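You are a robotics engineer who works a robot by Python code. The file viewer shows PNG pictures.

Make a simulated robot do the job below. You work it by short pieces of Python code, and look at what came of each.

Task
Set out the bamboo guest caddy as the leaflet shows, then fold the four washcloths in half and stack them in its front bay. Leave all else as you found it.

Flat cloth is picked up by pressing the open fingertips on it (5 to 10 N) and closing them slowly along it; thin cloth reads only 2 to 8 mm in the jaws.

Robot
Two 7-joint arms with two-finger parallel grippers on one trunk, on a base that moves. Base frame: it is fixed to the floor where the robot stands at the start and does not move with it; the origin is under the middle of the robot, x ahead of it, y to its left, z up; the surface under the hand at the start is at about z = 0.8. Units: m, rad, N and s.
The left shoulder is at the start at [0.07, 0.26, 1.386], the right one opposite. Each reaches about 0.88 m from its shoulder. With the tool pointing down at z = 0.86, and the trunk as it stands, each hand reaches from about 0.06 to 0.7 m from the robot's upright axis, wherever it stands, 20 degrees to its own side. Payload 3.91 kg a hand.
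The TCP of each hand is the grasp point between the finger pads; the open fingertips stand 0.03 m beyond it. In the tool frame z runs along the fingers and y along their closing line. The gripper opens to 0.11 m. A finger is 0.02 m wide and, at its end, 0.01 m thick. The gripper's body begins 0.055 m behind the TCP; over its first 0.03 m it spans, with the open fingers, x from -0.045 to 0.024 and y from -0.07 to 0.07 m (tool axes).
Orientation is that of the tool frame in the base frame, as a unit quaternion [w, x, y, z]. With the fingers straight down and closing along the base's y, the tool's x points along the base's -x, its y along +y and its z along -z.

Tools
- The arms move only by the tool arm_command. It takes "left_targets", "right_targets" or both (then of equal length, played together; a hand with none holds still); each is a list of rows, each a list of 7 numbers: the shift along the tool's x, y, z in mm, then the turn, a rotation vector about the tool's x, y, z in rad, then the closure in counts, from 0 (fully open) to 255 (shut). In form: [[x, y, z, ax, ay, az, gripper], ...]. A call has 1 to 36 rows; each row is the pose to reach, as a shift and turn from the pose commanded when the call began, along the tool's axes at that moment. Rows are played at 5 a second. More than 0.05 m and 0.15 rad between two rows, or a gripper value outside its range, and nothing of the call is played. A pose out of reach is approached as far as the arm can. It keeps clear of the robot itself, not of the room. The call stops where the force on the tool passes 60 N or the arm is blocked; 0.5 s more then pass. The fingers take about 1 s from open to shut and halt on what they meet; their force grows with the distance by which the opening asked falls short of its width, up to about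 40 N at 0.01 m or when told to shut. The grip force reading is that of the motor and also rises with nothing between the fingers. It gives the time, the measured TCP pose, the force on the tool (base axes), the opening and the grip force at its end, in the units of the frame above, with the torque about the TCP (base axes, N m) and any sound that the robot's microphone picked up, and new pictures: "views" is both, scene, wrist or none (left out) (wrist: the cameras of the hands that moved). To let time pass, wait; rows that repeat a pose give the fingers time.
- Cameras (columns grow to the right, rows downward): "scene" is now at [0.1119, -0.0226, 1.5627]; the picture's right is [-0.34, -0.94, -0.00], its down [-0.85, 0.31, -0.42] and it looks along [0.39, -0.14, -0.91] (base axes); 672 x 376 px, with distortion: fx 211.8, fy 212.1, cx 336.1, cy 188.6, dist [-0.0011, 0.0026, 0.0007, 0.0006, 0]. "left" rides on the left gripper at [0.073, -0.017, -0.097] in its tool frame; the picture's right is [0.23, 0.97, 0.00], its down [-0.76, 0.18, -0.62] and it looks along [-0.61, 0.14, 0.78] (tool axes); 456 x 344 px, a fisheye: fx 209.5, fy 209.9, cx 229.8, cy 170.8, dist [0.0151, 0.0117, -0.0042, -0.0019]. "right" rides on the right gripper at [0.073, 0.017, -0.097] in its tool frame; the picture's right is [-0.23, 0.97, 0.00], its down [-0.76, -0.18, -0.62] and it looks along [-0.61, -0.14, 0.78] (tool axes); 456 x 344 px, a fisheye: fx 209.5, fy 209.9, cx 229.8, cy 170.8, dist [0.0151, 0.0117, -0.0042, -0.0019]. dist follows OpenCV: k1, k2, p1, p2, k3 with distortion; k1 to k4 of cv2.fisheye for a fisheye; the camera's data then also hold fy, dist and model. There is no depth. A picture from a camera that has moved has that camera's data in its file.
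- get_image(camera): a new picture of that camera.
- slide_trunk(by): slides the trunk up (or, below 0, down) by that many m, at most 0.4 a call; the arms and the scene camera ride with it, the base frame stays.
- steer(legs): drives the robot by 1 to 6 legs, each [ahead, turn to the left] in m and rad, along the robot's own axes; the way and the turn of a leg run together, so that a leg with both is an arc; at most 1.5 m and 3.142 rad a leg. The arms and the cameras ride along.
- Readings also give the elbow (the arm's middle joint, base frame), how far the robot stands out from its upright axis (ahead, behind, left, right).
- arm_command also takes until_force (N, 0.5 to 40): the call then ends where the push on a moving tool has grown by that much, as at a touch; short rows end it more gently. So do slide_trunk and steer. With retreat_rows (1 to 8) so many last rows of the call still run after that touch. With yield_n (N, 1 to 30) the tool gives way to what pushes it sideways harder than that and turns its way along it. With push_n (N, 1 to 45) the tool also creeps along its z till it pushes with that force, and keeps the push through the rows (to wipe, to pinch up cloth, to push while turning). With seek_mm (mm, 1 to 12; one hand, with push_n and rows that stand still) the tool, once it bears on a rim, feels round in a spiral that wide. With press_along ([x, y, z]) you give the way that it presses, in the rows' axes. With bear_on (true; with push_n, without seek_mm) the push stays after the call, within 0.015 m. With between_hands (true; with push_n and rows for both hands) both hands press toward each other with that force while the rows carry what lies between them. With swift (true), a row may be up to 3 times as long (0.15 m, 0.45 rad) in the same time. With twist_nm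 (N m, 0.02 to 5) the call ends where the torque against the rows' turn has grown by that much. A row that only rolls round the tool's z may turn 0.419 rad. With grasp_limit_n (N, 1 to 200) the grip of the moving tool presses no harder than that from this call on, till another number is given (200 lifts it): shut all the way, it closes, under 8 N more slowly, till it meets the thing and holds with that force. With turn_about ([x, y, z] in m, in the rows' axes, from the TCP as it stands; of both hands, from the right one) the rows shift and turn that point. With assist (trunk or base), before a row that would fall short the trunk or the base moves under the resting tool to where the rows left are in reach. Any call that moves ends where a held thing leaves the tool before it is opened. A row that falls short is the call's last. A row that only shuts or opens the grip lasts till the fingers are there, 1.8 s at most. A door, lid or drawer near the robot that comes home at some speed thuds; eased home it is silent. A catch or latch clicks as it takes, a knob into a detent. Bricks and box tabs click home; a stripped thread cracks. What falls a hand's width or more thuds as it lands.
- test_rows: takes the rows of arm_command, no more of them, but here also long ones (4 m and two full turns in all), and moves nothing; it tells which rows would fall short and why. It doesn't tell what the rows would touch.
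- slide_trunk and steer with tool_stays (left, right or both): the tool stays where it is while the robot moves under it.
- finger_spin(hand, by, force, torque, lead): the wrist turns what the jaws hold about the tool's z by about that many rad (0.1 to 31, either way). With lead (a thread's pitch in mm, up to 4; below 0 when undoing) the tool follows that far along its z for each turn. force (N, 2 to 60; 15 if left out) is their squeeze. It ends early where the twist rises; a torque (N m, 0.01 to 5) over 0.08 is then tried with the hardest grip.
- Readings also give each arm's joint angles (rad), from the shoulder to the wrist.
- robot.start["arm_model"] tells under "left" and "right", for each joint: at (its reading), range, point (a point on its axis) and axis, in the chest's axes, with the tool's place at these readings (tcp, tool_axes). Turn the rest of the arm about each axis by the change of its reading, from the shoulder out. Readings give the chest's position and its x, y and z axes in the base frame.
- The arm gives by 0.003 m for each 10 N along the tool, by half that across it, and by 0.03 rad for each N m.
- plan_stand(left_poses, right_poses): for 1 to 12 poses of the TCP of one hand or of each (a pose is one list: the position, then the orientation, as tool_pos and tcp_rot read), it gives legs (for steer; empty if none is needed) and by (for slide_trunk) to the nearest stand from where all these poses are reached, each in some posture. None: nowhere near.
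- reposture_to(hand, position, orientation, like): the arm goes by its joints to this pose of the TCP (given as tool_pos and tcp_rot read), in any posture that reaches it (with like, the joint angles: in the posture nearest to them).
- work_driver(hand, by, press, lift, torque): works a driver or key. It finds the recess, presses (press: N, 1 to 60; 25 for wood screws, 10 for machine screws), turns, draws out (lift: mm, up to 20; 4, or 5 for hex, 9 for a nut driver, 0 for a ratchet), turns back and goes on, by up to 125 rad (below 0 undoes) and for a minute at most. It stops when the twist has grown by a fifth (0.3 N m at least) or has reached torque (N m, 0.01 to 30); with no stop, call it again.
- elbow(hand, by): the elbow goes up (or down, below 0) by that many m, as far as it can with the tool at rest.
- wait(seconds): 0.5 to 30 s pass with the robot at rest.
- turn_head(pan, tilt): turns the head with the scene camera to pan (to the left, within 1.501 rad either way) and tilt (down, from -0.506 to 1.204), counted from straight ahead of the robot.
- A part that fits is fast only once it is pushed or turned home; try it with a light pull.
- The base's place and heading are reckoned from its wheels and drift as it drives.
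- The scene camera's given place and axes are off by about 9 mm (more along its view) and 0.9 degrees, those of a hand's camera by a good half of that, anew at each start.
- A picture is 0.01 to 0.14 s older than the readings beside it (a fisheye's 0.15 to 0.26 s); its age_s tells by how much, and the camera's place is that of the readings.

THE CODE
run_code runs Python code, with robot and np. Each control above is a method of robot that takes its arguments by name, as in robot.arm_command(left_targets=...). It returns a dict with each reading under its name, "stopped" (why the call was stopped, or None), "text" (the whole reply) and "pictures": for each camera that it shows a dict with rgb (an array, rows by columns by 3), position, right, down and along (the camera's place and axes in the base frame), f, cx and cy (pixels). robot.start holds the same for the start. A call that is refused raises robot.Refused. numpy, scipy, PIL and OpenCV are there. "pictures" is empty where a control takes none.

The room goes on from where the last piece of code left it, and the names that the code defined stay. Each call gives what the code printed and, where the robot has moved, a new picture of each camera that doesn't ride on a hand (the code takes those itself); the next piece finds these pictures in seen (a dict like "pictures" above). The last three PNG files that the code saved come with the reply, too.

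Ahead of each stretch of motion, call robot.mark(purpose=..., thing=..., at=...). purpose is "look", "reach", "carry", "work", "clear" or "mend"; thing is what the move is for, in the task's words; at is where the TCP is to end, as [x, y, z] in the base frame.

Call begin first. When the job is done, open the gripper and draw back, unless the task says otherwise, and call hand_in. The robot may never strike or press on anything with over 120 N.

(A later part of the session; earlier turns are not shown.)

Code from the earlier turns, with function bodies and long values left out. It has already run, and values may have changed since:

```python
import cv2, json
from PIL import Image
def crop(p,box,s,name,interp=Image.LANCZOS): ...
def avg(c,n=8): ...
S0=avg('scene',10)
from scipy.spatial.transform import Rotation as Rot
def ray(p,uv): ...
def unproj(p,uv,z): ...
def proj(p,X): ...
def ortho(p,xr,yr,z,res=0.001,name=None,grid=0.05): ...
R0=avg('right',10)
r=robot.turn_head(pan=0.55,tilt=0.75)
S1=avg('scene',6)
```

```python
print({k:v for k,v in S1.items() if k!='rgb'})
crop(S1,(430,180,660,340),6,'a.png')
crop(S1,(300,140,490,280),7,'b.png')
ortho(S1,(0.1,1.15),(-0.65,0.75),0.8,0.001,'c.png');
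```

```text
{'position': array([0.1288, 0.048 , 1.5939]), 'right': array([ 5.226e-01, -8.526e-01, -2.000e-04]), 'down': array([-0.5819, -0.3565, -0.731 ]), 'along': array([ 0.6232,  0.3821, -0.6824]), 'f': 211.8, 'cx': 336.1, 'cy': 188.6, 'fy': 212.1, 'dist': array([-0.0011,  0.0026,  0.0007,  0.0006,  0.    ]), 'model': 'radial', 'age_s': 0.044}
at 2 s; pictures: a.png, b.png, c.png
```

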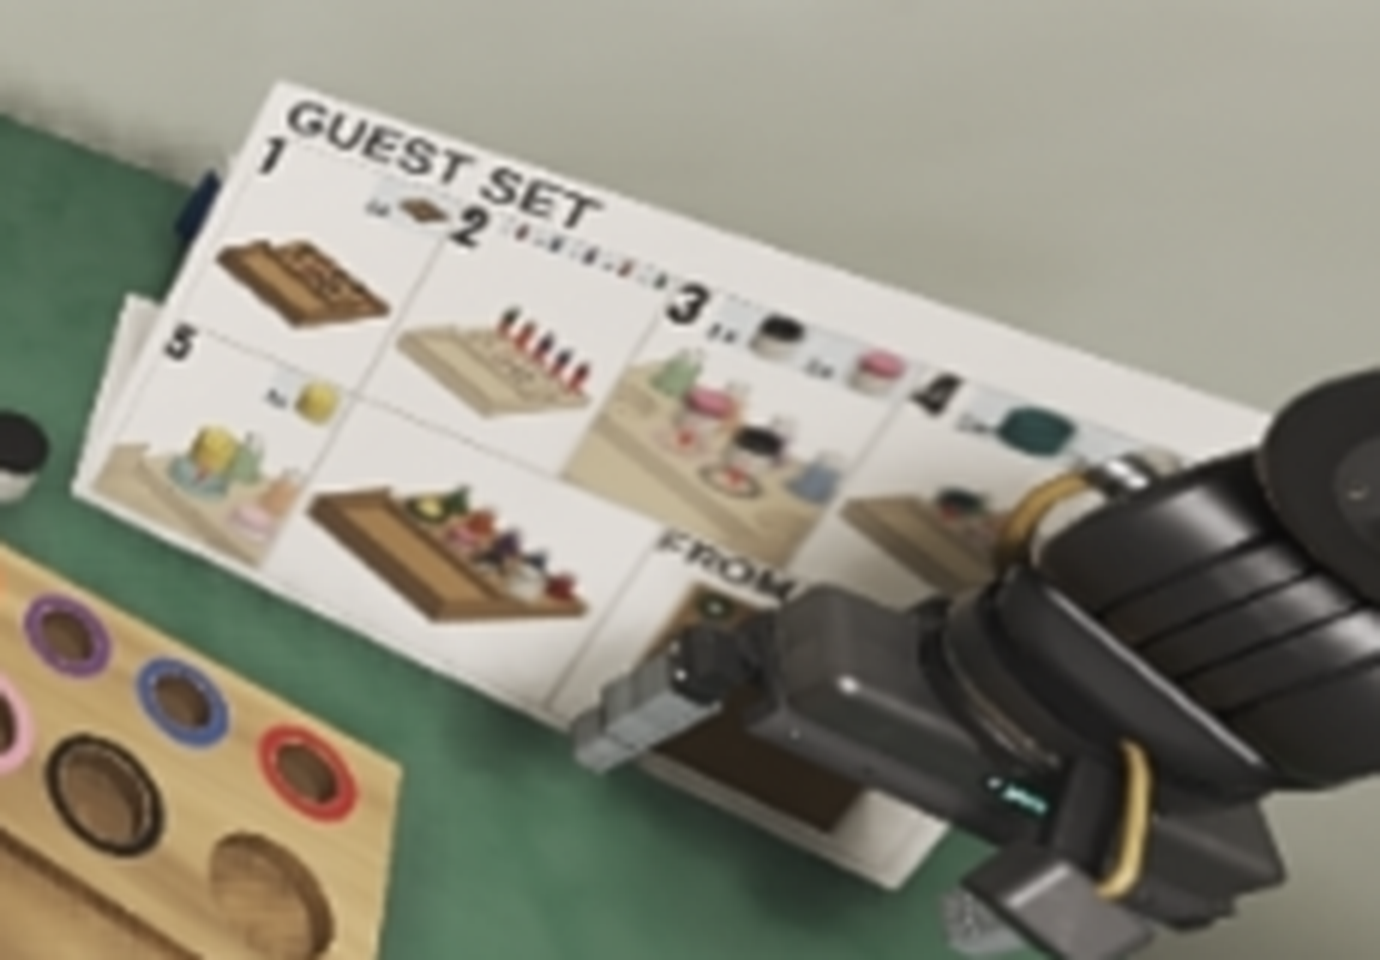

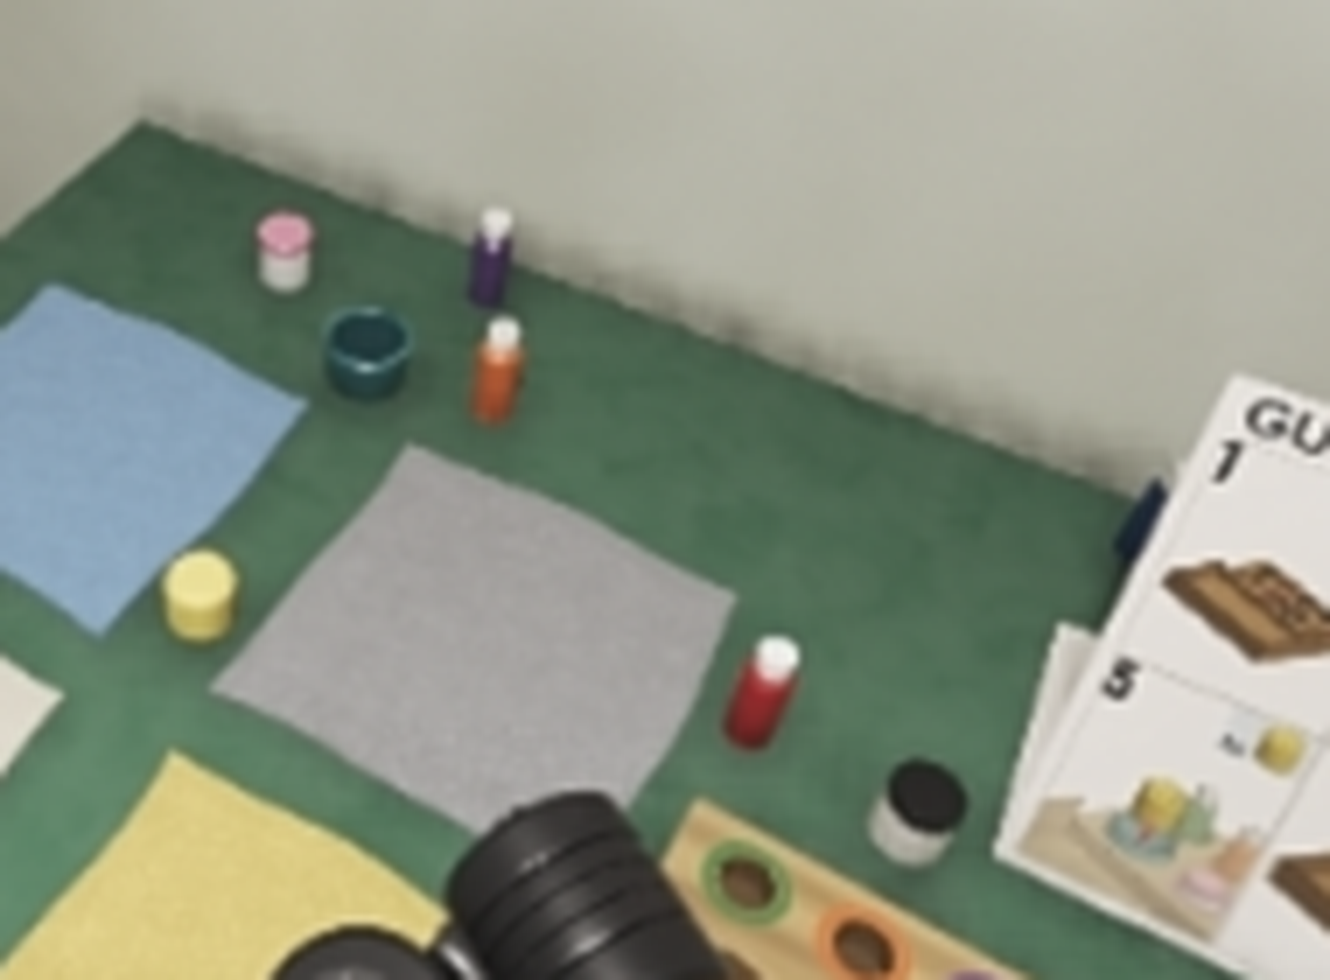

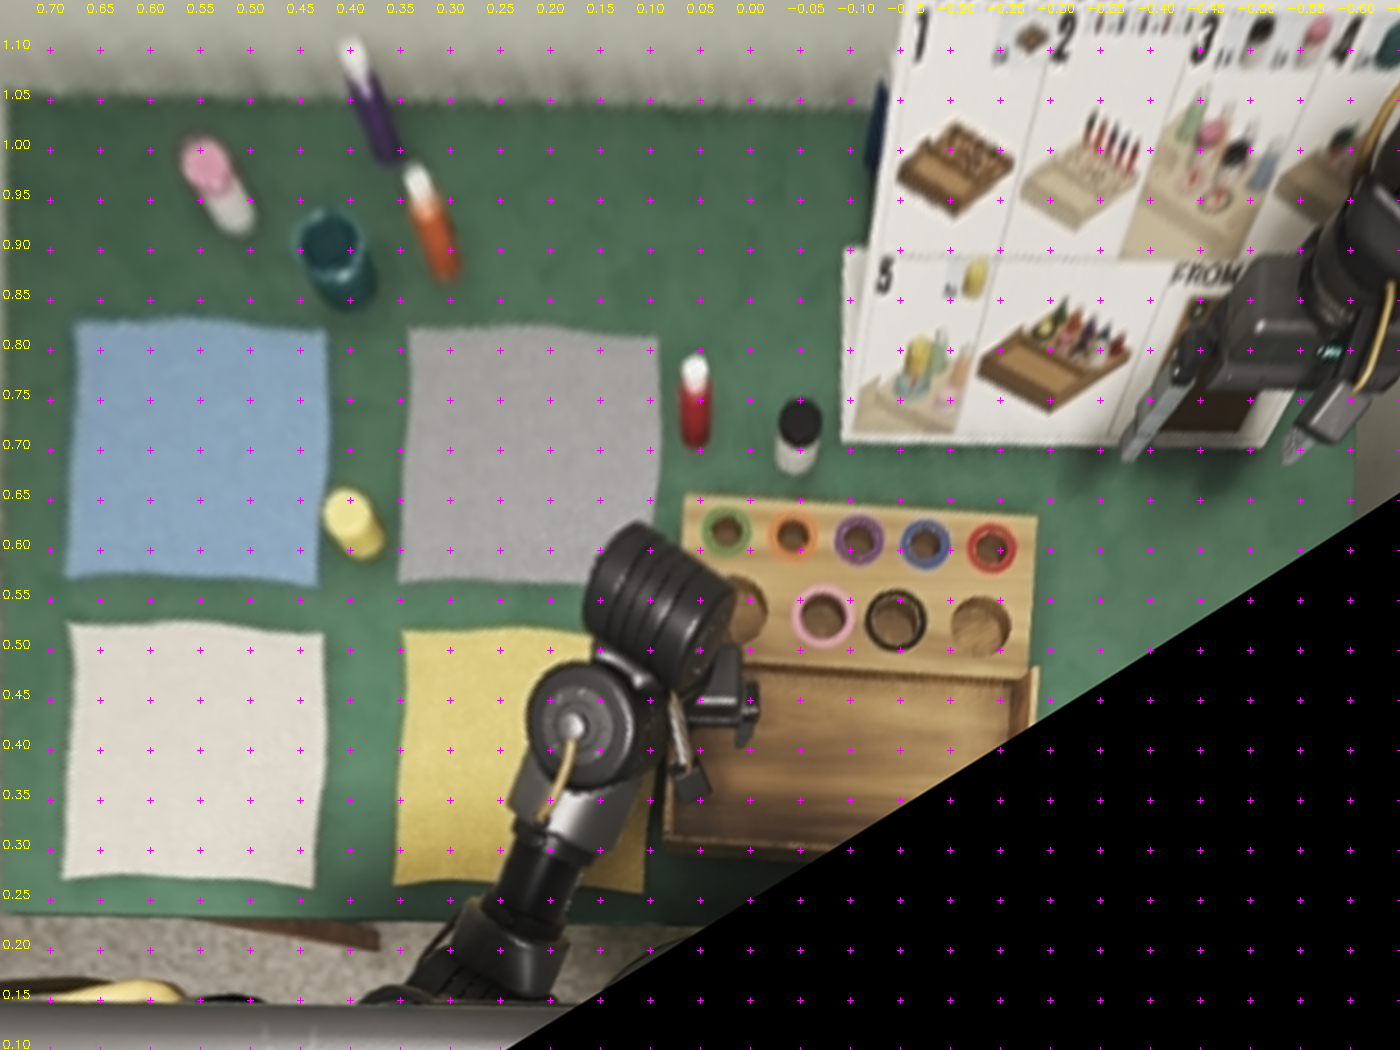

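```python
def tri(obs):
    A=np.zeros((3,3));b=np.zeros(3)
    for p,uv in obs:
        d=ray(p,uv)[0];o=np.array(p['position']);M=np.eye(3)-np.outer(d,d);A+=M;b+=M@o
    X=np.linalg.solve(A,b)
    return X,[np.round(proj(p,X)-np.array(uv),1) for p,uv in obs]
def onplane(p,uv,ax,val):
    d=ray(p,uv)[0];o=np.array(p['position']);return o+d*(val-o[ax])/d[ax]
def cc(box,s,u,v): return (box[0]+u/s-0.5,box[1]+v/s-0.5)
print('leaflet TL', onplane(S1,cc((430,180),6,278,80),1,-0.093), onplane(S0,cc((270,30),9,135,290),1,-0.097))
print('BL',unproj(S1,cc((430,180),6,72,492),0.8),unproj(S0,cc((270,30),9,328,995),0.8),unproj(R0,cc((140,110),5,1130,113),0.8))
print('BR',unproj(S1,cc((430,180),6,895,890),0.8),unproj(R0,cc((140,110),5,103,312),0.8))
print('back L',unproj(S1,cc((430,180),6,130,295),0.8))
AM=robot.start['arm_model']
def fk(h,q,full=False):
    m=AM[h]; T=np.eye(4); pts=[];axs=[]
    for i in range(7):
        a=np.array(m['axis'][i],float);a/=np.linalg.norm(a);p=np.array(m['point'][i])
        pts.append(T[:3,:3]@p+T[:3,3]);axs.append(T[:3,:3]@a)
        R=Rot.from_rotvec(a*(q[i]-m['at'][i])).as_matrix()
        M=np.eye(4);M[:3,:3]=R;M[:3,3]=p-R@p
        T=T@M
    pos=T[:3,:3]@np.array(m['tcp'])+T[:3,3]
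    R0_=Rot.from_matrix(np.array(m['tool_axes']).T).as_matrix()
    R=T[:3,:3]@R0_
    return (pos,R,np.array(pts),np.array(axs)) if full else (pos,R)
for h in ['left','right']:
    pos,R,pts,axs=fk(h,np.zeros(7),True); print(h,pos.round(3),R.round(2),pts.round(3),axs.round(2),sep='\n')
def Q(R): 
    q=Rot.from_matrix(R).as_quat(); return [q[3],q[0],q[1],q[2]]
def RM(q): return Rot.from_quat([q[1],q[2],q[3],q[0]]).as_matrix()
DOWN=RM([0,0,1,0])
for pos in [[0.995,0.36,0.87],[0.88,0.30,0.87],[0.99,-0.125,0.87]]:
    print(robot.plan_stand(left_poses=[pos+[0,0,1,0]]))
```

```text
leaflet TL [ 0.85086115 -0.093       1.06761697] [ 0.85460027 -0.097       1.06711014]
BL [ 0.70998334 -0.09140441  0.8       ] [ 0.70878198 -0.09721891  0.8       ] [ 0.709034   -0.08560153  0.8       ]
BR [ 0.70352031 -0.51253223  0.8       ] [ 0.71305211 -0.51209959  0.8       ]
back L [ 0.90021444 -0.09499364  0.8       ]
left
[ 0.07   0.26  -0.878]
[[-1.  0.  0.]
 [ 0.  1. -0.]
 [-0. -0. -1.]]
[[ 0.07   0.188  0.   ]
 [ 0.07   0.26   0.   ]
 [ 0.07   0.26  -0.113]
 [ 0.101  0.26  -0.378]
 [ 0.07   0.26  -0.61 ]
 [ 0.07   0.26  -0.688]
 [ 0.07   0.26  -0.743]]
[[ 0. -1.  0.]
 [ 1. -0.  0.]
 [-0.  0.  1.]
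 [ 0. -1.  0.]
 [ 1.  0.  0.]
 [-0. -1.  0.]
 [-0.  0.  1.]]
right
[ 0.07  -0.26  -0.878]
[[-1. -0.  0.]
 [-0.  1. -0.]
 [-0. -0. -1.]]
[[ 0.07  -0.188  0.   ]
 [ 0.07  -0.26   0.   ]
 [ 0.07  -0.26  -0.113]
 [ 0.101 -0.26  -0.378]
 [ 0.07  -0.26  -0.61 ]
 [ 0.07  -0.26  -0.688]
 [ 0.07  -0.26  -0.743]]
[[ 0. -1.  0.]
 [-1. -0. -0.]
 [ 0. -0. -1.]
 [ 0. -1.  0.]
 [-1. -0. -0.]
 [ 0. -1.  0.]
 [ 0. -0. -1.]]
{'stopped': None, 'text': 'legs: [[0.0, 0.321], [0.2372, 0.0], [0.0, -0.583]]\nby: -0.3', 'legs': [[0.0, 0.321], [0.2372, 0.0], [0.0, -0.583]], 'by': -0.3, 'pictures': {}}
{'stopped': None, 'text': 'legs: [[0.225, 0.0], [0.0, -0.262]]\nby: -0.2', 'legs': [[0.225, 0.0], [0.0, -0.262]], 'by': -0.2, 'pictures': {}}
{'stopped': None, 'text': 'legs: [[0.0, -0.838], [1.009, 0.0], [0.0, 0.838]]\nby: 0.0', 'legs': [[0.0, -0.838], [1.009, 0.0], [0.0, 0.838]], 'by': 0.0, 'pictures': {}}
at 2 s; pictures: scene
```

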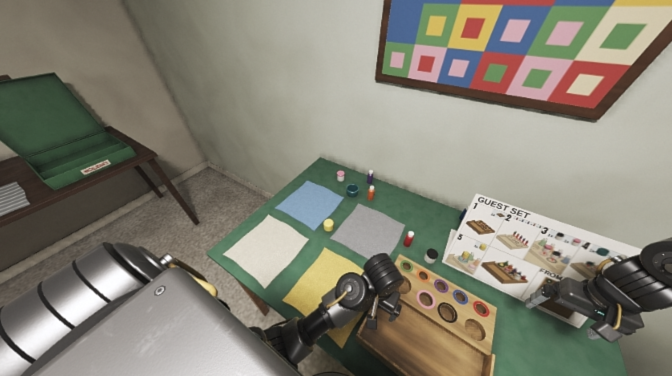

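```python
def endstand(legs,st=(-0.0033,-0.0027,0.002)):
    x,y,h=st
    for a,t in legs:
        if abs(t)<1e-9: x+=a*np.cos(h);y+=a*np.sin(h)
        else:
            R=a/t; x+=R*(np.sin(h+t)-np.sin(h)); y-=R*(np.cos(h+t)-np.cos(h)); h+=t
    return np.round([x,y,h],3)
for z in [0.87,1.2]:
  for x in [0.8,0.85,0.9,0.95,1.0]:
    try:
        r=robot.plan_stand(left_poses=[[x,0.26,z,0,0,1,0]],right_poses=[[x,-0.26,z,0,0,1,0]])
        print(z,x,r['text'].replace('\n',' '),endstand(r['legs']) if r.get('legs') is not None else None)
    except Exception as e: print(x,e)
for pos in [[0.93,0.51,0.84],[0.865,0.395,0.84],[0.98,-0.2,0.87],[0.98,-0.35,0.87],[0.98,-0.5,0.87]]:
  for h in ['left','right']:
    r=robot.plan_stand(**{h+'_poses':[pos+[0,0,1,0]]}); print(pos,h,r['text'].replace('\n',' '),endstand(r['legs']) if r.get('legs') is not None else None)
```

```text
0.87 0.8 legs: [[0.225, 0.0]] by: -0.1 [ 0.222 -0.002  0.002]
0.87 0.85 legs: [[0.225, 0.0]] by: -0.3 [ 0.222 -0.002  0.002]
0.87 0.9 legs: [[0.225, 0.0]] by: -0.3 [ 0.222 -0.002  0.002]
0.87 0.95 legs: None by: None None
0.87 1.0 legs: None by: None None
1.2 0.8 legs: [[0.225, 0.0]] by: 0.0 [ 0.222 -0.002  0.002]
1.2 0.85 legs: [[0.225, 0.0]] by: 0.0 [ 0.222 -0.002  0.002]
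1.2 0.9 legs: [[0.225, 0.0]] by: 0.0 [ 0.222 -0.002  0.002]
1.2 0.95 legs: None by: None None
1.2 1.0 legs: None by: None None
[0.93, 0.51, 0.84] left legs: [[0.0, 0.785], [0.3182, 0.0], [0.0, -1.047]] by: -0.3 [ 0.221  0.223 -0.26 ]
[0.93, 0.51, 0.84] right legs: [[0.0, 0.983], [1.0817, 0.0], [0.0, -0.983]] by: 0.0 [0.595 0.899 0.002]
[0.865, 0.395, 0.84] left legs: [[0.225, 0.0], [0.0, -0.262]] by: -0.2 [ 0.222 -0.002 -0.26 ]
[0.865, 0.395, 0.84] right legs: [[0.0, 1.03], [0.4373, 0.0], [0.0, -0.768]] by: -0.3 [0.221 0.373 0.264]
[0.98, -0.2, 0.87] left legs: [[0.0, -0.895], [0.9605, 0.0], [0.0, 0.895]] by: 0.0 [ 0.599 -0.751  0.002]
[0.98, -0.2, 0.87] right legs: [[0.225, 0.0], [0.0, 0.262]] by: -0.3 [ 0.222 -0.002  0.264]
[0.98, -0.35, 0.87] left legs: [[0.0, -0.895], [0.9605, 0.0], [0.0, 0.895]] by: 0.0 [ 0.599 -0.751  0.002]
[0.98, -0.35, 0.87] right legs: [[0.0, -0.321], [0.2372, 0.0], [0.0, 0.583]] by: -0.3 [ 0.222 -0.077  0.264]
[0.98, -0.5, 0.87] left legs: [[0.0, -0.895], [0.9605, 0.0], [0.0, 0.895]] by: 0.0 [ 0.599 -0.751  0.002]
[0.98, -0.5, 0.87] right legs: [[0.0, -0.588], [0.2704, 0.0], [0.0, 0.85]] by: -0.3 [ 0.222 -0.152  0.264]
at 2 s; pictures: scene
```

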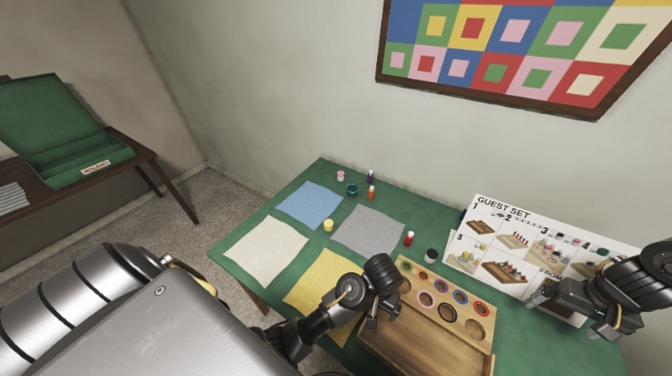

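```python
from scipy.spatial.transform import Slerp
from scipy.interpolate import PchipInterpolator
ST={k:v for k,v in r.items()}; ST=dict(robot.start)
GR={'left':0,'right':0}
LOG=[]
def upd(r):
    for k,v in r.items():
        if k not in('pictures','text'): ST[k]=v
    return r
def pose(h): return np.array(ST[h+'_tool_pos'],float),RM(ST[h+'_tcp_rot'])
def ori(pitch=0,yaw=0,roll=0):
    # degrees; pitch: fingers tilt towards heading yaw; roll: about the tool z
    return Rot.from_euler('z',yaw,degrees=True).as_matrix()@Rot.from_euler('y',-pitch,degrees=True).as_matrix()@DOWN@Rot.from_euler('z',roll,degrees=True).as_matrix()
def gcount(w): return float(np.clip(255*(1-w/0.11),0,255))
def dense(h,wps,blend=0.03,start=None):
    # wps: list of (pos,R or None,grip or None); polyline with rounded corners
    p0,R0=start if start else pose(h)
    Ps=[p0];Rs=[R0];Gs=[GR[h]]
    for w in wps:
        Ps.append(np.array(w[0],float)); Rs.append(w[1] if len(w)>1 and w[1] is not None else Rs[-1]); Gs.append(w[2] if len(w)>2 and w[2] is not None else Gs[-1])
    L=[max(np.linalg.norm(Ps[i+1]-Ps[i]),Rot.from_matrix(Rs[i].T@Rs[i+1]).magnitude()/3,1e-4) for i in range(len(Ps)-1)]
    s=np.r_[0,np.cumsum(L)]; N=600
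    u=np.linspace(0,s[-1],N)
    Pd=np.stack([np.interp(u,s,[p[k] for p in Ps]) for k in range(3)],1)
    for i in range(1,len(Ps)-1):
        b=min(blend,L[i-1]*0.5,L[i]*0.5)
        a=np.array([np.interp(s[i]-b,s,[p[k] for p in Ps]) for k in range(3)]); c=np.array([np.interp(s[i]+b,s,[p[k] for p in Ps]) for k in range(3)])
        m=(u>s[i]-b)&(u<s[i]+b); t=((u[m]-s[i]+b)/(2*b))[:,None]
        Pd[m]=(1-t)**2*a+2*t*(1-t)*Ps[i]+t**2*c
    Rd=Slerp(s,Rot.from_matrix(np.array(Rs)))(np.clip(u,0,s[-1]))
    Gd=np.interp(u,s,Gs)
    return Pd,Rd,Gd
def sample(D,n=None,step=0.04,ease=True):
    Pd,Rd,Gd=D
    dl=np.maximum(np.linalg.norm(np.diff(Pd,axis=0),axis=1),(Rd[:-1].inv()*Rd[1:]).magnitude()*step/min(0.135,step*3.4))+1e-9
    s=np.r_[0,np.cumsum(dl)]
    def prof(n):
        v=np.ones(n)
        if ease:
            for i,f in enumerate([0.4,0.75]):
                if i<n: v[i]=min(v[i],f)
            for i,f in enumerate([0.3,0.65]):
                if i<n: v[n-1-i]=min(v[n-1-i],f)
        return v
    if n is None:
        n=1
        while prof(n).sum()*step<s[-1]: n+=1
    v=prof(n); t=np.cumsum(v)/v.sum()*s[-1]
    t=np.clip(t,0,s[-1])
    P_=np.stack([np.interp(t,s,Pd[:,k]) for k in range(3)],1)
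    return P_,Slerp(s,Rd)(t),np.interp(t,s,Gd)
CMD={'left':None,'right':None}
def base_pose(h):
    p,R=pose(h)
    return p,R
def torows(h,S,start=None):
    p0,R0=start if start else base_pose(h)
    P_,R_,G_=S
    sh=(P_-p0)@R0*1000; rv=(Rot.from_matrix(R0).inv()*R_).as_rotvec()
    return [[float(x) for x in np.r_[sh[i],rv[i],np.clip(G_[i],0,255)]] for i in range(len(P_))]
def mkrows(left=None,right=None,step=0.04,ease=True,blend=0.03,hold=0):
    D={h:dense(h,w,blend) for h,w in(('left',left),('right',right)) if w}
    n=max(len(sample(d,None,step,ease)[0]) for d in D.values())
    out={}
    for h,d in D.items():
        rows=torows(h,sample(d,n,step,ease)); out[h+'_targets']=rows+[rows[-1]]*hold
    return out
def brief(r,hs=('left','right')):
    print('t',r.get('clock'),'stopped:',r['stopped'],'| base',r.get('robot x, y, heading'),'chest z',r.get('chest position',[0,0,0])[2])
    for h in hs:
        print(' ',h,r[h+'_tool_pos'],r[h+'_tcp_rot'],'F',r[h+'_contact_force'],'M',r[h+'_moment'],'w',r[h+'_width'],'g',r[h+'_grasp_force'],'elb',r[h+'_elbow'],'q',r[h+'_joint angles'])
    known=('clock','left_','right_','trunk travel','robot x','stands out','chest ','head pan')
    for l in r['text'].split('\n'):
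        if not l.startswith(known): print('  !',l)
def move(left=None,right=None,step=0.04,ease=True,blend=0.03,hold=0,**kw):
    rows=mkrows(left,right,step,ease,blend,hold)
    r=upd(robot.arm_command(**rows,**kw))
    for k,v in rows.items(): GR[k[:-8]]=v[-1][6]
    brief(r,[k[:-8] for k in rows]); return r
def test(left=None,right=None,step=0.04,blend=0.03):
    rows=mkrows(left,right,step,True,blend)
    r=robot.test_rows(**rows); print(len(list(rows.values())[0]),'rows:',r['text']); return r
print(onplane(S1,(376,81),0,1.03),onplane(S1,(597,121),0,1.03))
wl=[([0.42,0.16,1.0],None),([0.56,0.29,1.03],ori(20,0))]
wr=[([0.60,-0.33,1.13],ori(10,0)),([0.71,-0.33,1.22],ori(18,0))]
r=test(wl,wr); print({k:v for k,v in r.items()})
```

```text
[1.03       0.40469586 1.31813894] [ 1.03       -0.29302189  1.31363593]
10 rows: left hand would fall short: row 1, 2, 3, 4, 5, 6, 7, 8, 9, 10 (row 1: joint 6 at its end (1 is at the shoulder); short by 0.011 m and 0.0 rad; another posture of the arm reaches the last pose; with assist the robot looks for a place from which the rows are in reach)
{'stopped': None, 'text': 'left hand would fall short: row 1, 2, 3, 4, 5, 6, 7, 8, 9, 10 (row 1: joint 6 at its end (1 is at the shoulder); short by 0.011 m and 0.0 rad; another posture of the arm reaches the last pose; with assist the robot looks for a place from which the rows are in reach)', 'left hand would fall short': 'row 1, 2, 3, 4, 5, 6, 7, 8, 9, 10 (row 1: joint 6 at its end (1 is at the shoulder); short by 0.011 m and 0.0 rad; another posture of the arm reaches the last pose; with assist the robot looks for a place from which the rows are in reach)', 'pictures': {}}
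at 2 s; pictures: scene
```

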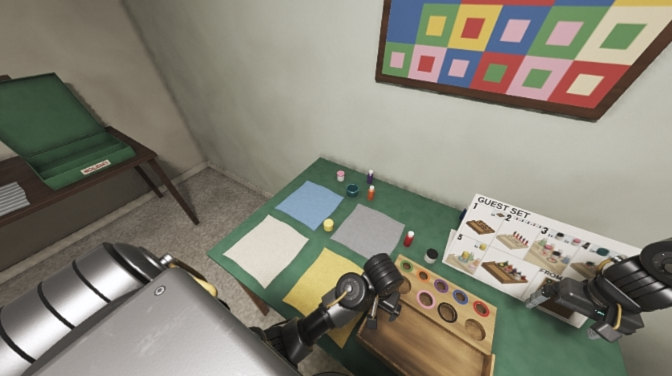

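```python
from scipy.optimize import least_squares
def chestT(stand=None,cz=None):
    if stand is None:
        return np.array(ST['chest position'],float),np.array(ST['chest axes'],float).T
    return np.array([stand[0],stand[1],cz]),Rot.from_euler('z',stand[2]).as_matrix()
def ik(h,pos,R,q0,stand=None,cz=None,wq=1e-3,elb=None,margin=0.03):
    c,Rc=chestT(stand,cz); pl=Rc.T@(np.array(pos)-c); Rl=Rc.T@R
    rg=np.array(AM[h]['range']); lo=rg[:,0]+margin; hi=rg[:,1]-margin
    q0=np.clip(q0,lo+1e-4,hi-1e-4)
    def f(q):
        p,Rr,pts,_=fk(h,q,True)
        e=[(p-pl)*10,Rot.from_matrix(Rl.T@Rr).as_rotvec()*2,(q-q0)*wq]
        if elb is not None: e.append([(pts[3][2]+c[2]-elb)*0.1])
        return np.concatenate(e)
    s=least_squares(f,q0,bounds=(lo,hi),max_nfev=60)
    p,Rr,pts,_=fk(h,s.x,True)
    return s.x,np.linalg.norm(p-pl)+Rot.from_matrix(Rl.T@Rr).magnitude()*0.2,pts@Rc.T+c
QL_UP=np.array([1.3,0.649,1.6,1.468,1.1,0.0,-2.0])
for name,pos,R,st,cz in [('now',[0.56,0.29,1.03],ori(20,0),(0,0,0),1.386),
    ('orange',[0.88,0.30,0.87],ori(20,0),(0.2,0,0),1.25),
    ('purple',[0.995,0.36,0.87],ori(30,8),(0.2,0,0),1.2),
    ('hole',[0.585,-0.04,0.88],ori(20,-30),(0.2,0,0),1.25),
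    ('hole',[0.585,-0.10,0.88],ori(30,-45),(0.2,0,0),1.2),
    ('pink',[0.93,0.51,0.84],ori(30,20),(0.2,0,0),1.2)]:
    for e in [0.9,1.05,1.2,1.35]:
        q,err,pts=ik('left',pos,R,np.array([0.8,0.6,-1.2,1.3,-0.8,-0.8,1.4]),st,cz,elb=e)
        print(name,e,q.round(2),round(err,4),pts[3].round(3))
print(fk('right',ST['right_joint angles'],True)[2], fk('left',[1.562, 0.649, -1.901, 1.468, -1.237, 0.026, 2.396],True)[:3])
```

```text
now 0.9 [ 1.14  0.73 -1.24  1.76 -1.44 -0.59  2.47] 0.0001 [0.348 0.491 1.269]
now 1.05 [ 1.14  0.73 -1.24  1.76 -1.44 -0.59  2.47] 0.0001 [0.348 0.491 1.27 ]
now 1.2 [ 1.14  0.73 -1.24  1.76 -1.44 -0.59  2.47] 0.0 [0.348 0.491 1.27 ]
now 1.35 [ 1.47  0.74 -1.8   1.81 -1.12 -0.44  2.58] 0.0 [0.369 0.492 1.349]
orange 0.9 [ 0.76  0.15  0.13  1.11 -1.21 -1.48  1.03] 0.0 [0.549 0.321 1.   ]
orange 1.05 [ 0.9   0.36 -0.41  1.03 -1.38 -1.05  1.54] 0.0 [0.569 0.383 1.051]
orange 1.2 [ 1.38  0.54 -1.67  1.17 -1.03 -0.28  2.15] 0.0 [0.603 0.429 1.182]
orange 1.35 [ 1.63  0.44 -2.29  1.26 -0.69 -0.02  2.48] 0.0 [0.623 0.401 1.252]
purple 0.9 [ 0.99  0.23 -0.11  0.73 -0.47 -1.16  0.55] 0.0001 [0.596 0.343 1.025]
purple 1.05 [ 1.1   0.31 -0.38  0.61 -0.74 -0.97  0.93] 0.0 [0.607 0.365 1.06 ]
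purple 1.2 [ 1.4   0.33 -1.52  0.46 -0.91 -0.19  1.77] 0.0001 [0.632 0.355 1.138]
purple 1.35 [ 1.61  0.28 -2.54  0.73 -0.49  0.27  2.58] 0.0 [0.639 0.347 1.19 ]
hole 0.9 [ 1.31 -0.04 -1.73  1.94 -1.44 -0.62  2.97] 0.0151 [0.633 0.216 1.149]
hole 1.05 [ 1.31 -0.04 -1.73  1.94 -1.44 -0.62  2.97] 0.0151 [0.633 0.216 1.15 ]
hole 1.2 [ 1.31 -0.04 -1.73  1.94 -1.44 -0.62  2.97] 0.0151 [0.633 0.216 1.15 ]
hole 1.35 [ 1.31 -0.04 -1.73  1.94 -1.44 -0.62  2.97] 0.0151 [0.633 0.216 1.15 ]
hole 0.9 [ 1.37 -0.12 -1.67  1.99 -1.44 -0.72  2.84] 0.0001 [0.633 0.183 1.121]
hole 1.05 [ 1.37 -0.13 -1.67  1.99 -1.44 -0.72  2.84] 0.0 [0.633 0.183 1.122]
hole 1.2 [ 1.6  -0.18 -1.92  2.01 -1.13 -0.64  2.91] 0.0 [0.637 0.163 1.199]
hole 1.35 [ 1.75 -0.26 -2.08  2.03 -0.91 -0.59  2.97] 0.0001 [0.626 0.138 1.249]
pink 0.9 [ 0.87  0.48 -0.07  0.83 -0.69 -1.09  0.83] 0.0 [0.547 0.432 1.005]
pink 1.05 [ 1.01  0.6  -0.52  0.74 -0.89 -0.81  1.27] 0.0 [0.556 0.46  1.051]
pink 1.2 [ 1.4   0.66 -1.76  0.78 -0.8  -0.14  2.06] 0.0001 [0.581 0.469 1.14 ]
pink 1.35 [ 1.43  0.66 -1.85  0.79 -0.78 -0.1   2.12] 0.0002 [0.583 0.468 1.146]
[[ 6.98000000e-02 -1.87600000e-01  1.00000000e-04]
 [ 6.98000091e-02 -2.59900000e-01  1.00000003e-04]
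 [ 1.60206677e-01 -3.28491852e-01 -6.43102991e-04]
 [ 3.88924483e-01 -4.65273969e-01 -1.27090771e-02]
 [ 5.61996268e-01 -3.26740890e-01 -8.80673112e-02]
 [ 5.63440576e-01 -3.28162581e-01 -1.65566103e-01]
 [ 5.63486368e-01 -3.28290807e-01 -2.20566026e-01]] (array([ 0.56360957,  0.32884559, -0.35551269]), array([[-9.99999869e-01, -3.93127250e-04,  3.26721377e-04],
       [-3.92842031e-04,  9.99999542e-01,  8.72579715e-04],
       [-3.27064262e-04,  8.72451252e-04, -9.99999566e-01]]), array([[ 6.98000000e-02,  1.88000000e-01,  1.00000000e-04],
       [ 6.98853175e-02,  2.60400016e-01,  7.96377622e-05],
       [ 1.60243721e-01,  3.28962763e-01, -7.13216744e-04],
       [ 3.88970062e-01,  4.65720786e-01, -1.28137856e-02],
       [ 5.62056315e-01,  3.27170627e-01, -8.80489668e-02],
       [ 5.63590975e-01,  3.28562903e-01, -1.65512806e-01],
       [ 5.63546469e-01,  3.28660312e-01, -2.20512793e-01]]))
at 2 s; pictures: none, as the robot has not moved
```

```python
qa=np.array(ST['left_joint angles'])
qb,err,pts=ik('left',[0.56,0.29,1.05],ori(15,10),np.array([1.3,0.7,-1.5,1.8,-1.2,-0.5,2.3]),elb=1.33)
print(qb.round(2),err,pts.round(3))
for t in np.linspace(0,1,11):
    p,R,pts,_=fk('left',qa+(qb-qa)*t,True); print(round(t,1),(p+[0,0,1.386]).round(3),R[:,2].round(2),R[:,1].round(2),(pts[3]+[0,0,1.386]).round(2))
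```

```text
[ 1.39  0.7  -1.54  1.74 -1.4  -0.4   2.75] 5.907072566387743e-08 [[0.07  0.188 1.386]
 [0.07  0.26  1.386]
 [0.156 0.333 1.37 ]
 [0.375 0.479 1.33 ]
 [0.518 0.294 1.31 ]
 [0.512 0.281 1.234]
 [0.526 0.284 1.18 ]]
0.0 [0.379 0.076 0.924] [ 0. -0. -1.] [-0.  1. -0.] [0.12 0.21 1.01]
0.1 [0.443 0.064 0.951] [ 0.27  0.02 -0.96] [0.01 1.   0.02] [0.17 0.24 1.02]
0.2 [0.493 0.047 0.981] [ 0.48 -0.03 -0.87] [ 0.05  1.   -0.  ] [0.21 0.27 1.03]
0.3 [0.528 0.032 1.007] [ 0.62 -0.1  -0.78] [ 0.12  0.99 -0.04] [0.26 0.29 1.06]
0.4 [0.549 0.023 1.023] [ 0.68 -0.19 -0.71] [ 0.21  0.98 -0.07] [0.29 0.32 1.09]
0.5 [0.562 0.027 1.03 ] [ 0.67 -0.27 -0.69] [ 0.28  0.95 -0.1 ] [0.33 0.35 1.12]
0.6 [0.57  0.047 1.029] [ 0.63 -0.3  -0.72] [ 0.32  0.94 -0.11] [0.35 0.38 1.16]
0.7 [0.576 0.087 1.025] [ 0.56 -0.28 -0.78] [ 0.3   0.95 -0.12] [0.37 0.4  1.2 ]
0.8 [0.577 0.143 1.025] [ 0.48 -0.2  -0.85] [ 0.21  0.97 -0.11] [0.38 0.43 1.24]
0.9 [0.573 0.213 1.032] [ 0.38 -0.09 -0.92] [ 0.05  1.   -0.07] [0.38 0.45 1.29]
1.0 [0.56 0.29 1.05] [ 0.26  0.04 -0.97] [-0.17  0.98 -0.  ] [0.38 0.48 1.33]
at 2 s; pictures: none, as the robot has not moved
```

```python
robot.mark(purpose='look',thing='the leaflet',at=[0.71,-0.33,1.22])
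r=move(right=wr)
R1=avg('right',8)
robot.mark(purpose='reach',thing='the orange bottle',at=[0.56,0.29,1.05])
r=upd(robot.reposture_to(hand='left',position=[0.56,0.29,1.05],orientation=Q(ori(15,10)),like=[float(x) for x in qb])); brief(r)
L1=avg('left',8); S2=avg('scene',8)
def rect(p,name,fov=100,size=1200,center=None,up=(0,0,1)):
    # rectilinear view from a camera toward a world point
    o=np.array(p['position']); z=np.array(center)-o; z/=np.linalg.norm(z)
    x=np.cross(z,up); x/=np.linalg.norm(x); y=np.cross(z,x)
    W=size;H=int(size*0.75); f=W/2/np.tan(np.radians(fov/2))
    u,v=np.meshgrid(np.arange(W)-W/2,np.arange(H)-H/2)
    d=u[...,None]*x+v[...,None]*y+f*z
    uv=proj(p,(o+d.reshape(-1,3)/f)).astype(np.float32)
    im=cv2.remap(p['rgb'],uv[:,0].reshape(H,W),uv[:,1].reshape(H,W),cv2.INTER_CUBIC)
    Image.fromarray(im).save(name)
def leaflet(p,name):
    BL=np.array([0.709,-0.09,0.8]);BR=np.array([0.709,-0.512,0.8]);TL=np.array([0.853,-0.09,1.067])
    u,v=np.meshgrid(np.linspace(-0.05,1.05,1500),np.linspace(1.05,-0.05,1060))
    X=BL+u[...,None]*(BR-BL)+v[...,None]*(TL-BL)
    uv=proj(p,X.reshape(-1,3)).astype(np.float32)
    Image.fromarray(cv2.remap(p['rgb'],uv[:,0].reshape(u.shape),uv[:,1].reshape(u.shape),cv2.INTER_CUBIC)).save(name)
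leaflet(R1,'a.png'); crop(R1,(0,0,456,344),3,'b.png'); crop(L1,(0,0,456,344),3,'c.png')
```

```text
t 3.9 stopped: None | base [-0.0033, -0.0027, 0.002] chest z 1.3866
  right [0.7094, -0.3302, 1.2205] [0.157, -0.001, 0.988, 0.001] F [-0.1, 0.1, 0.0] M [-0.03, -0.01, 0.01] w 0.11 g 0.1 elb [0.405, -0.414, 1.475] q [1.859, 0.496, -1.913, 1.082, -1.243, 0.145, 2.183]
  ! right joints allow a turn about the tool's z of: [0.873, -5.411]
t 7.2 stopped: None | base [-0.0033, -0.0027, 0.002] chest z 1.3864
  left [0.5605, 0.2906, 1.0496] [0.131, -0.088, 0.987, 0.011] F [0.0, 0.1, -0.1] M [-0.01, -0.01, 0.0] w 0.11 g 0.1 elb [0.375, 0.48, 1.334] q [1.4, 0.698, -1.571, 1.74, -1.382, -0.391, 2.756]
  right [0.71, -0.3295, 1.2204] [0.157, -0.001, 0.988, 0.001] F [-0.1, 0.2, -0.1] M [-0.02, -0.02, 0.0] w 0.11 g 0.1 elb [0.406, -0.414, 1.475] q [1.859, 0.494, -1.913, 1.079, -1.243, 0.145, 2.183]
at 7 s; pictures: scene, a.png, b.png, c.png
```

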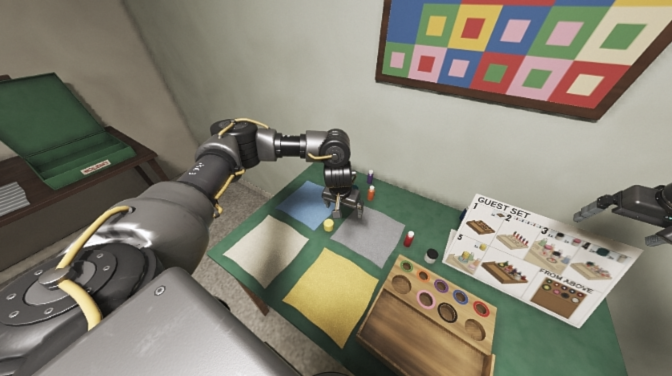

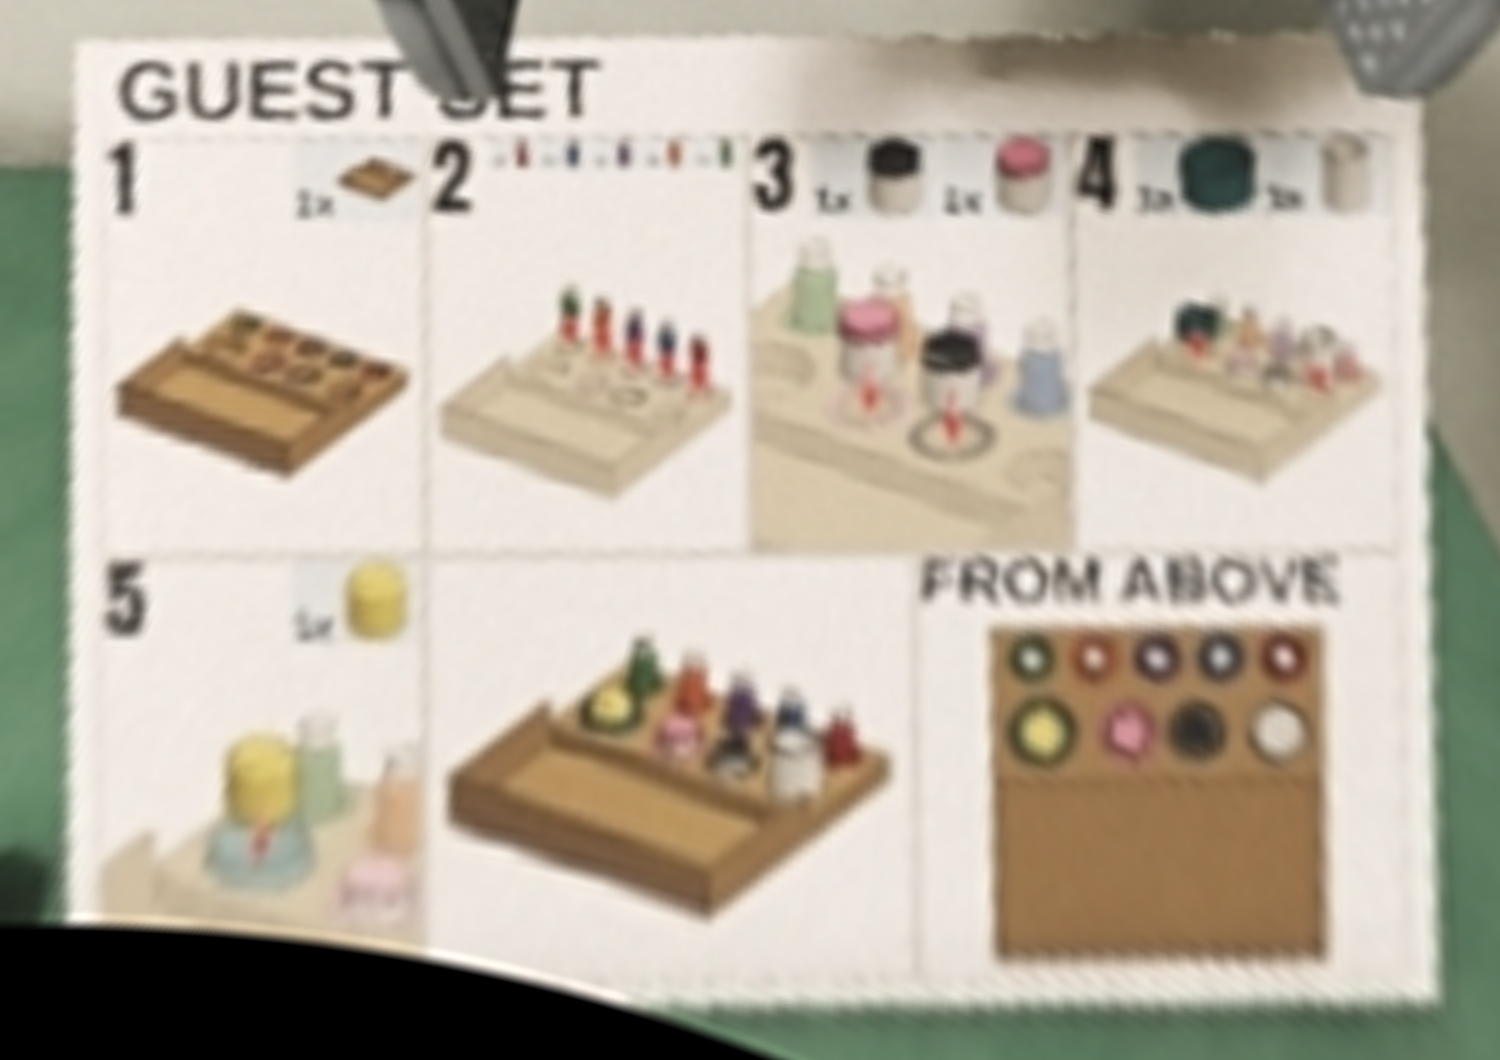

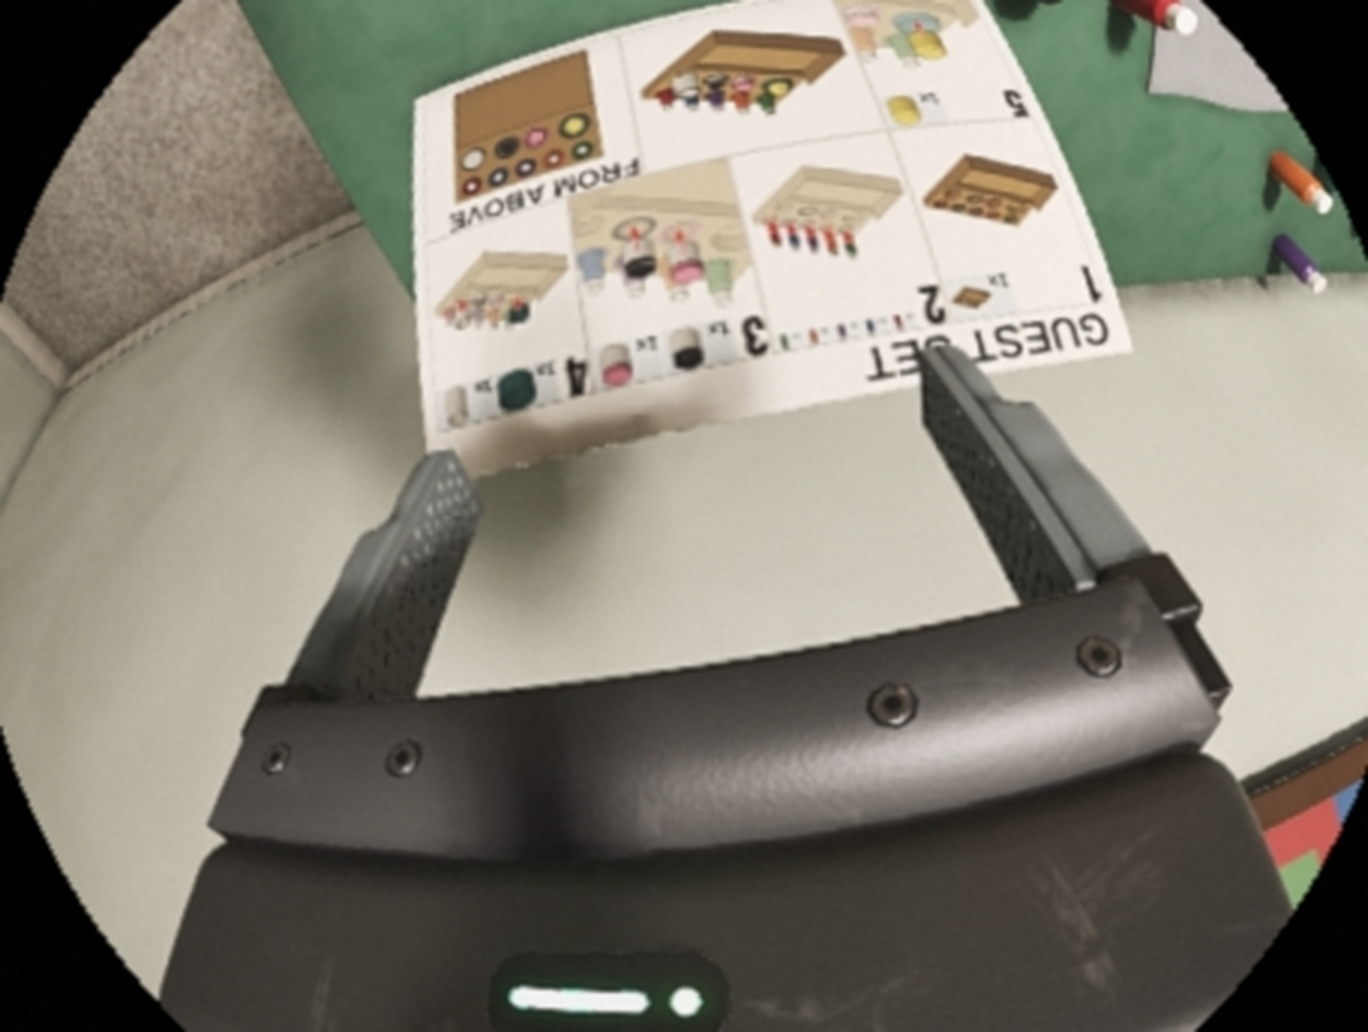

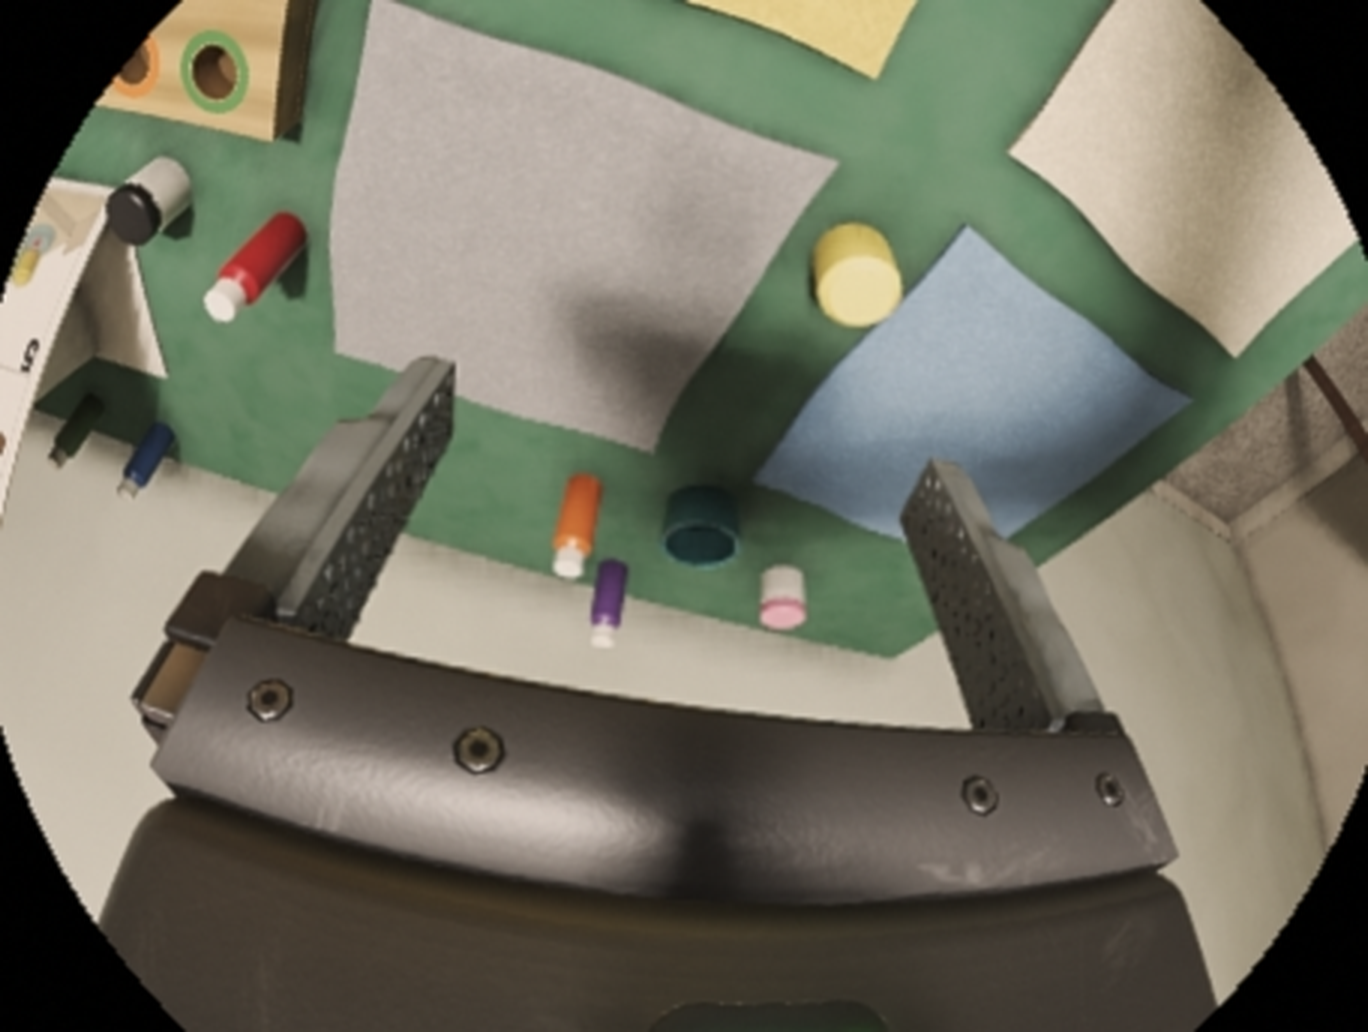

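```python
c3=lambda u,v:(u/3-0.33,v/3-0.33)
print('green',unproj(L1,c3(92,404),0.8),'blue',unproj(L1,c3(163,434),0.8),'red',unproj(L1,c3(287,232),0.8),'orange',unproj(L1,c3(584,487),0.8),'purple',unproj(L1,c3(612,570),0.8))
robot.mark(purpose='look',thing='the caddy and its parts',at=[0.56,0.29,1.05])
r=upd(robot.turn_head(pan=0.0,tilt=1.05))
S3=avg('scene',8)
robot.mark(purpose='reach',thing='the bottles at the back of the table',at=[0.76,0.29,1.05])
r=upd(robot.steer(legs=[[0.2,0.0]])); brief(r)
R2=avg('right',8);L2=avg('left',8);S4=avg('scene',8)
crop(R2,(0,0,456,344),3,'b.png'); crop(L2,(0,0,456,344),3,'c.png'); crop(S3,(130,20,530,320),3.5,'a.png')
```

```text
green [ 0.99409089 -0.22604595  0.8       ] blue [ 1.0046807  -0.12539143  0.8       ] red [0.71958586 0.05612525 0.8       ] orange [0.88665227 0.31331355 0.8       ] purple [1.00397884 0.37395222 0.8       ]
t 10.8 stopped: None | base [0.1942, 0.001, -0.002] chest z 1.3863
  left [0.7565, 0.2884, 1.0498] [0.131, -0.085, 0.988, 0.01] F [0.0, 0.2, 0.1] M [-0.02, 0.0, -0.01] w 0.11 g 0.1 elb [0.573, 0.478, 1.334] q [1.4, 0.698, -1.569, 1.742, -1.384, -0.393, 2.758]
  right [0.9046, -0.332, 1.2204] [0.157, 0.001, 0.988, 0.001] F [0.4, 0.0, 0.8] M [0.01, 0.1, 0.0] w 0.11 g 0.0 elb [0.601, -0.415, 1.475] q [1.859, 0.494, -1.913, 1.079, -1.243, 0.145, 2.183]
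at 11 s; pictures: scene, b.png, c.png, a.png
```

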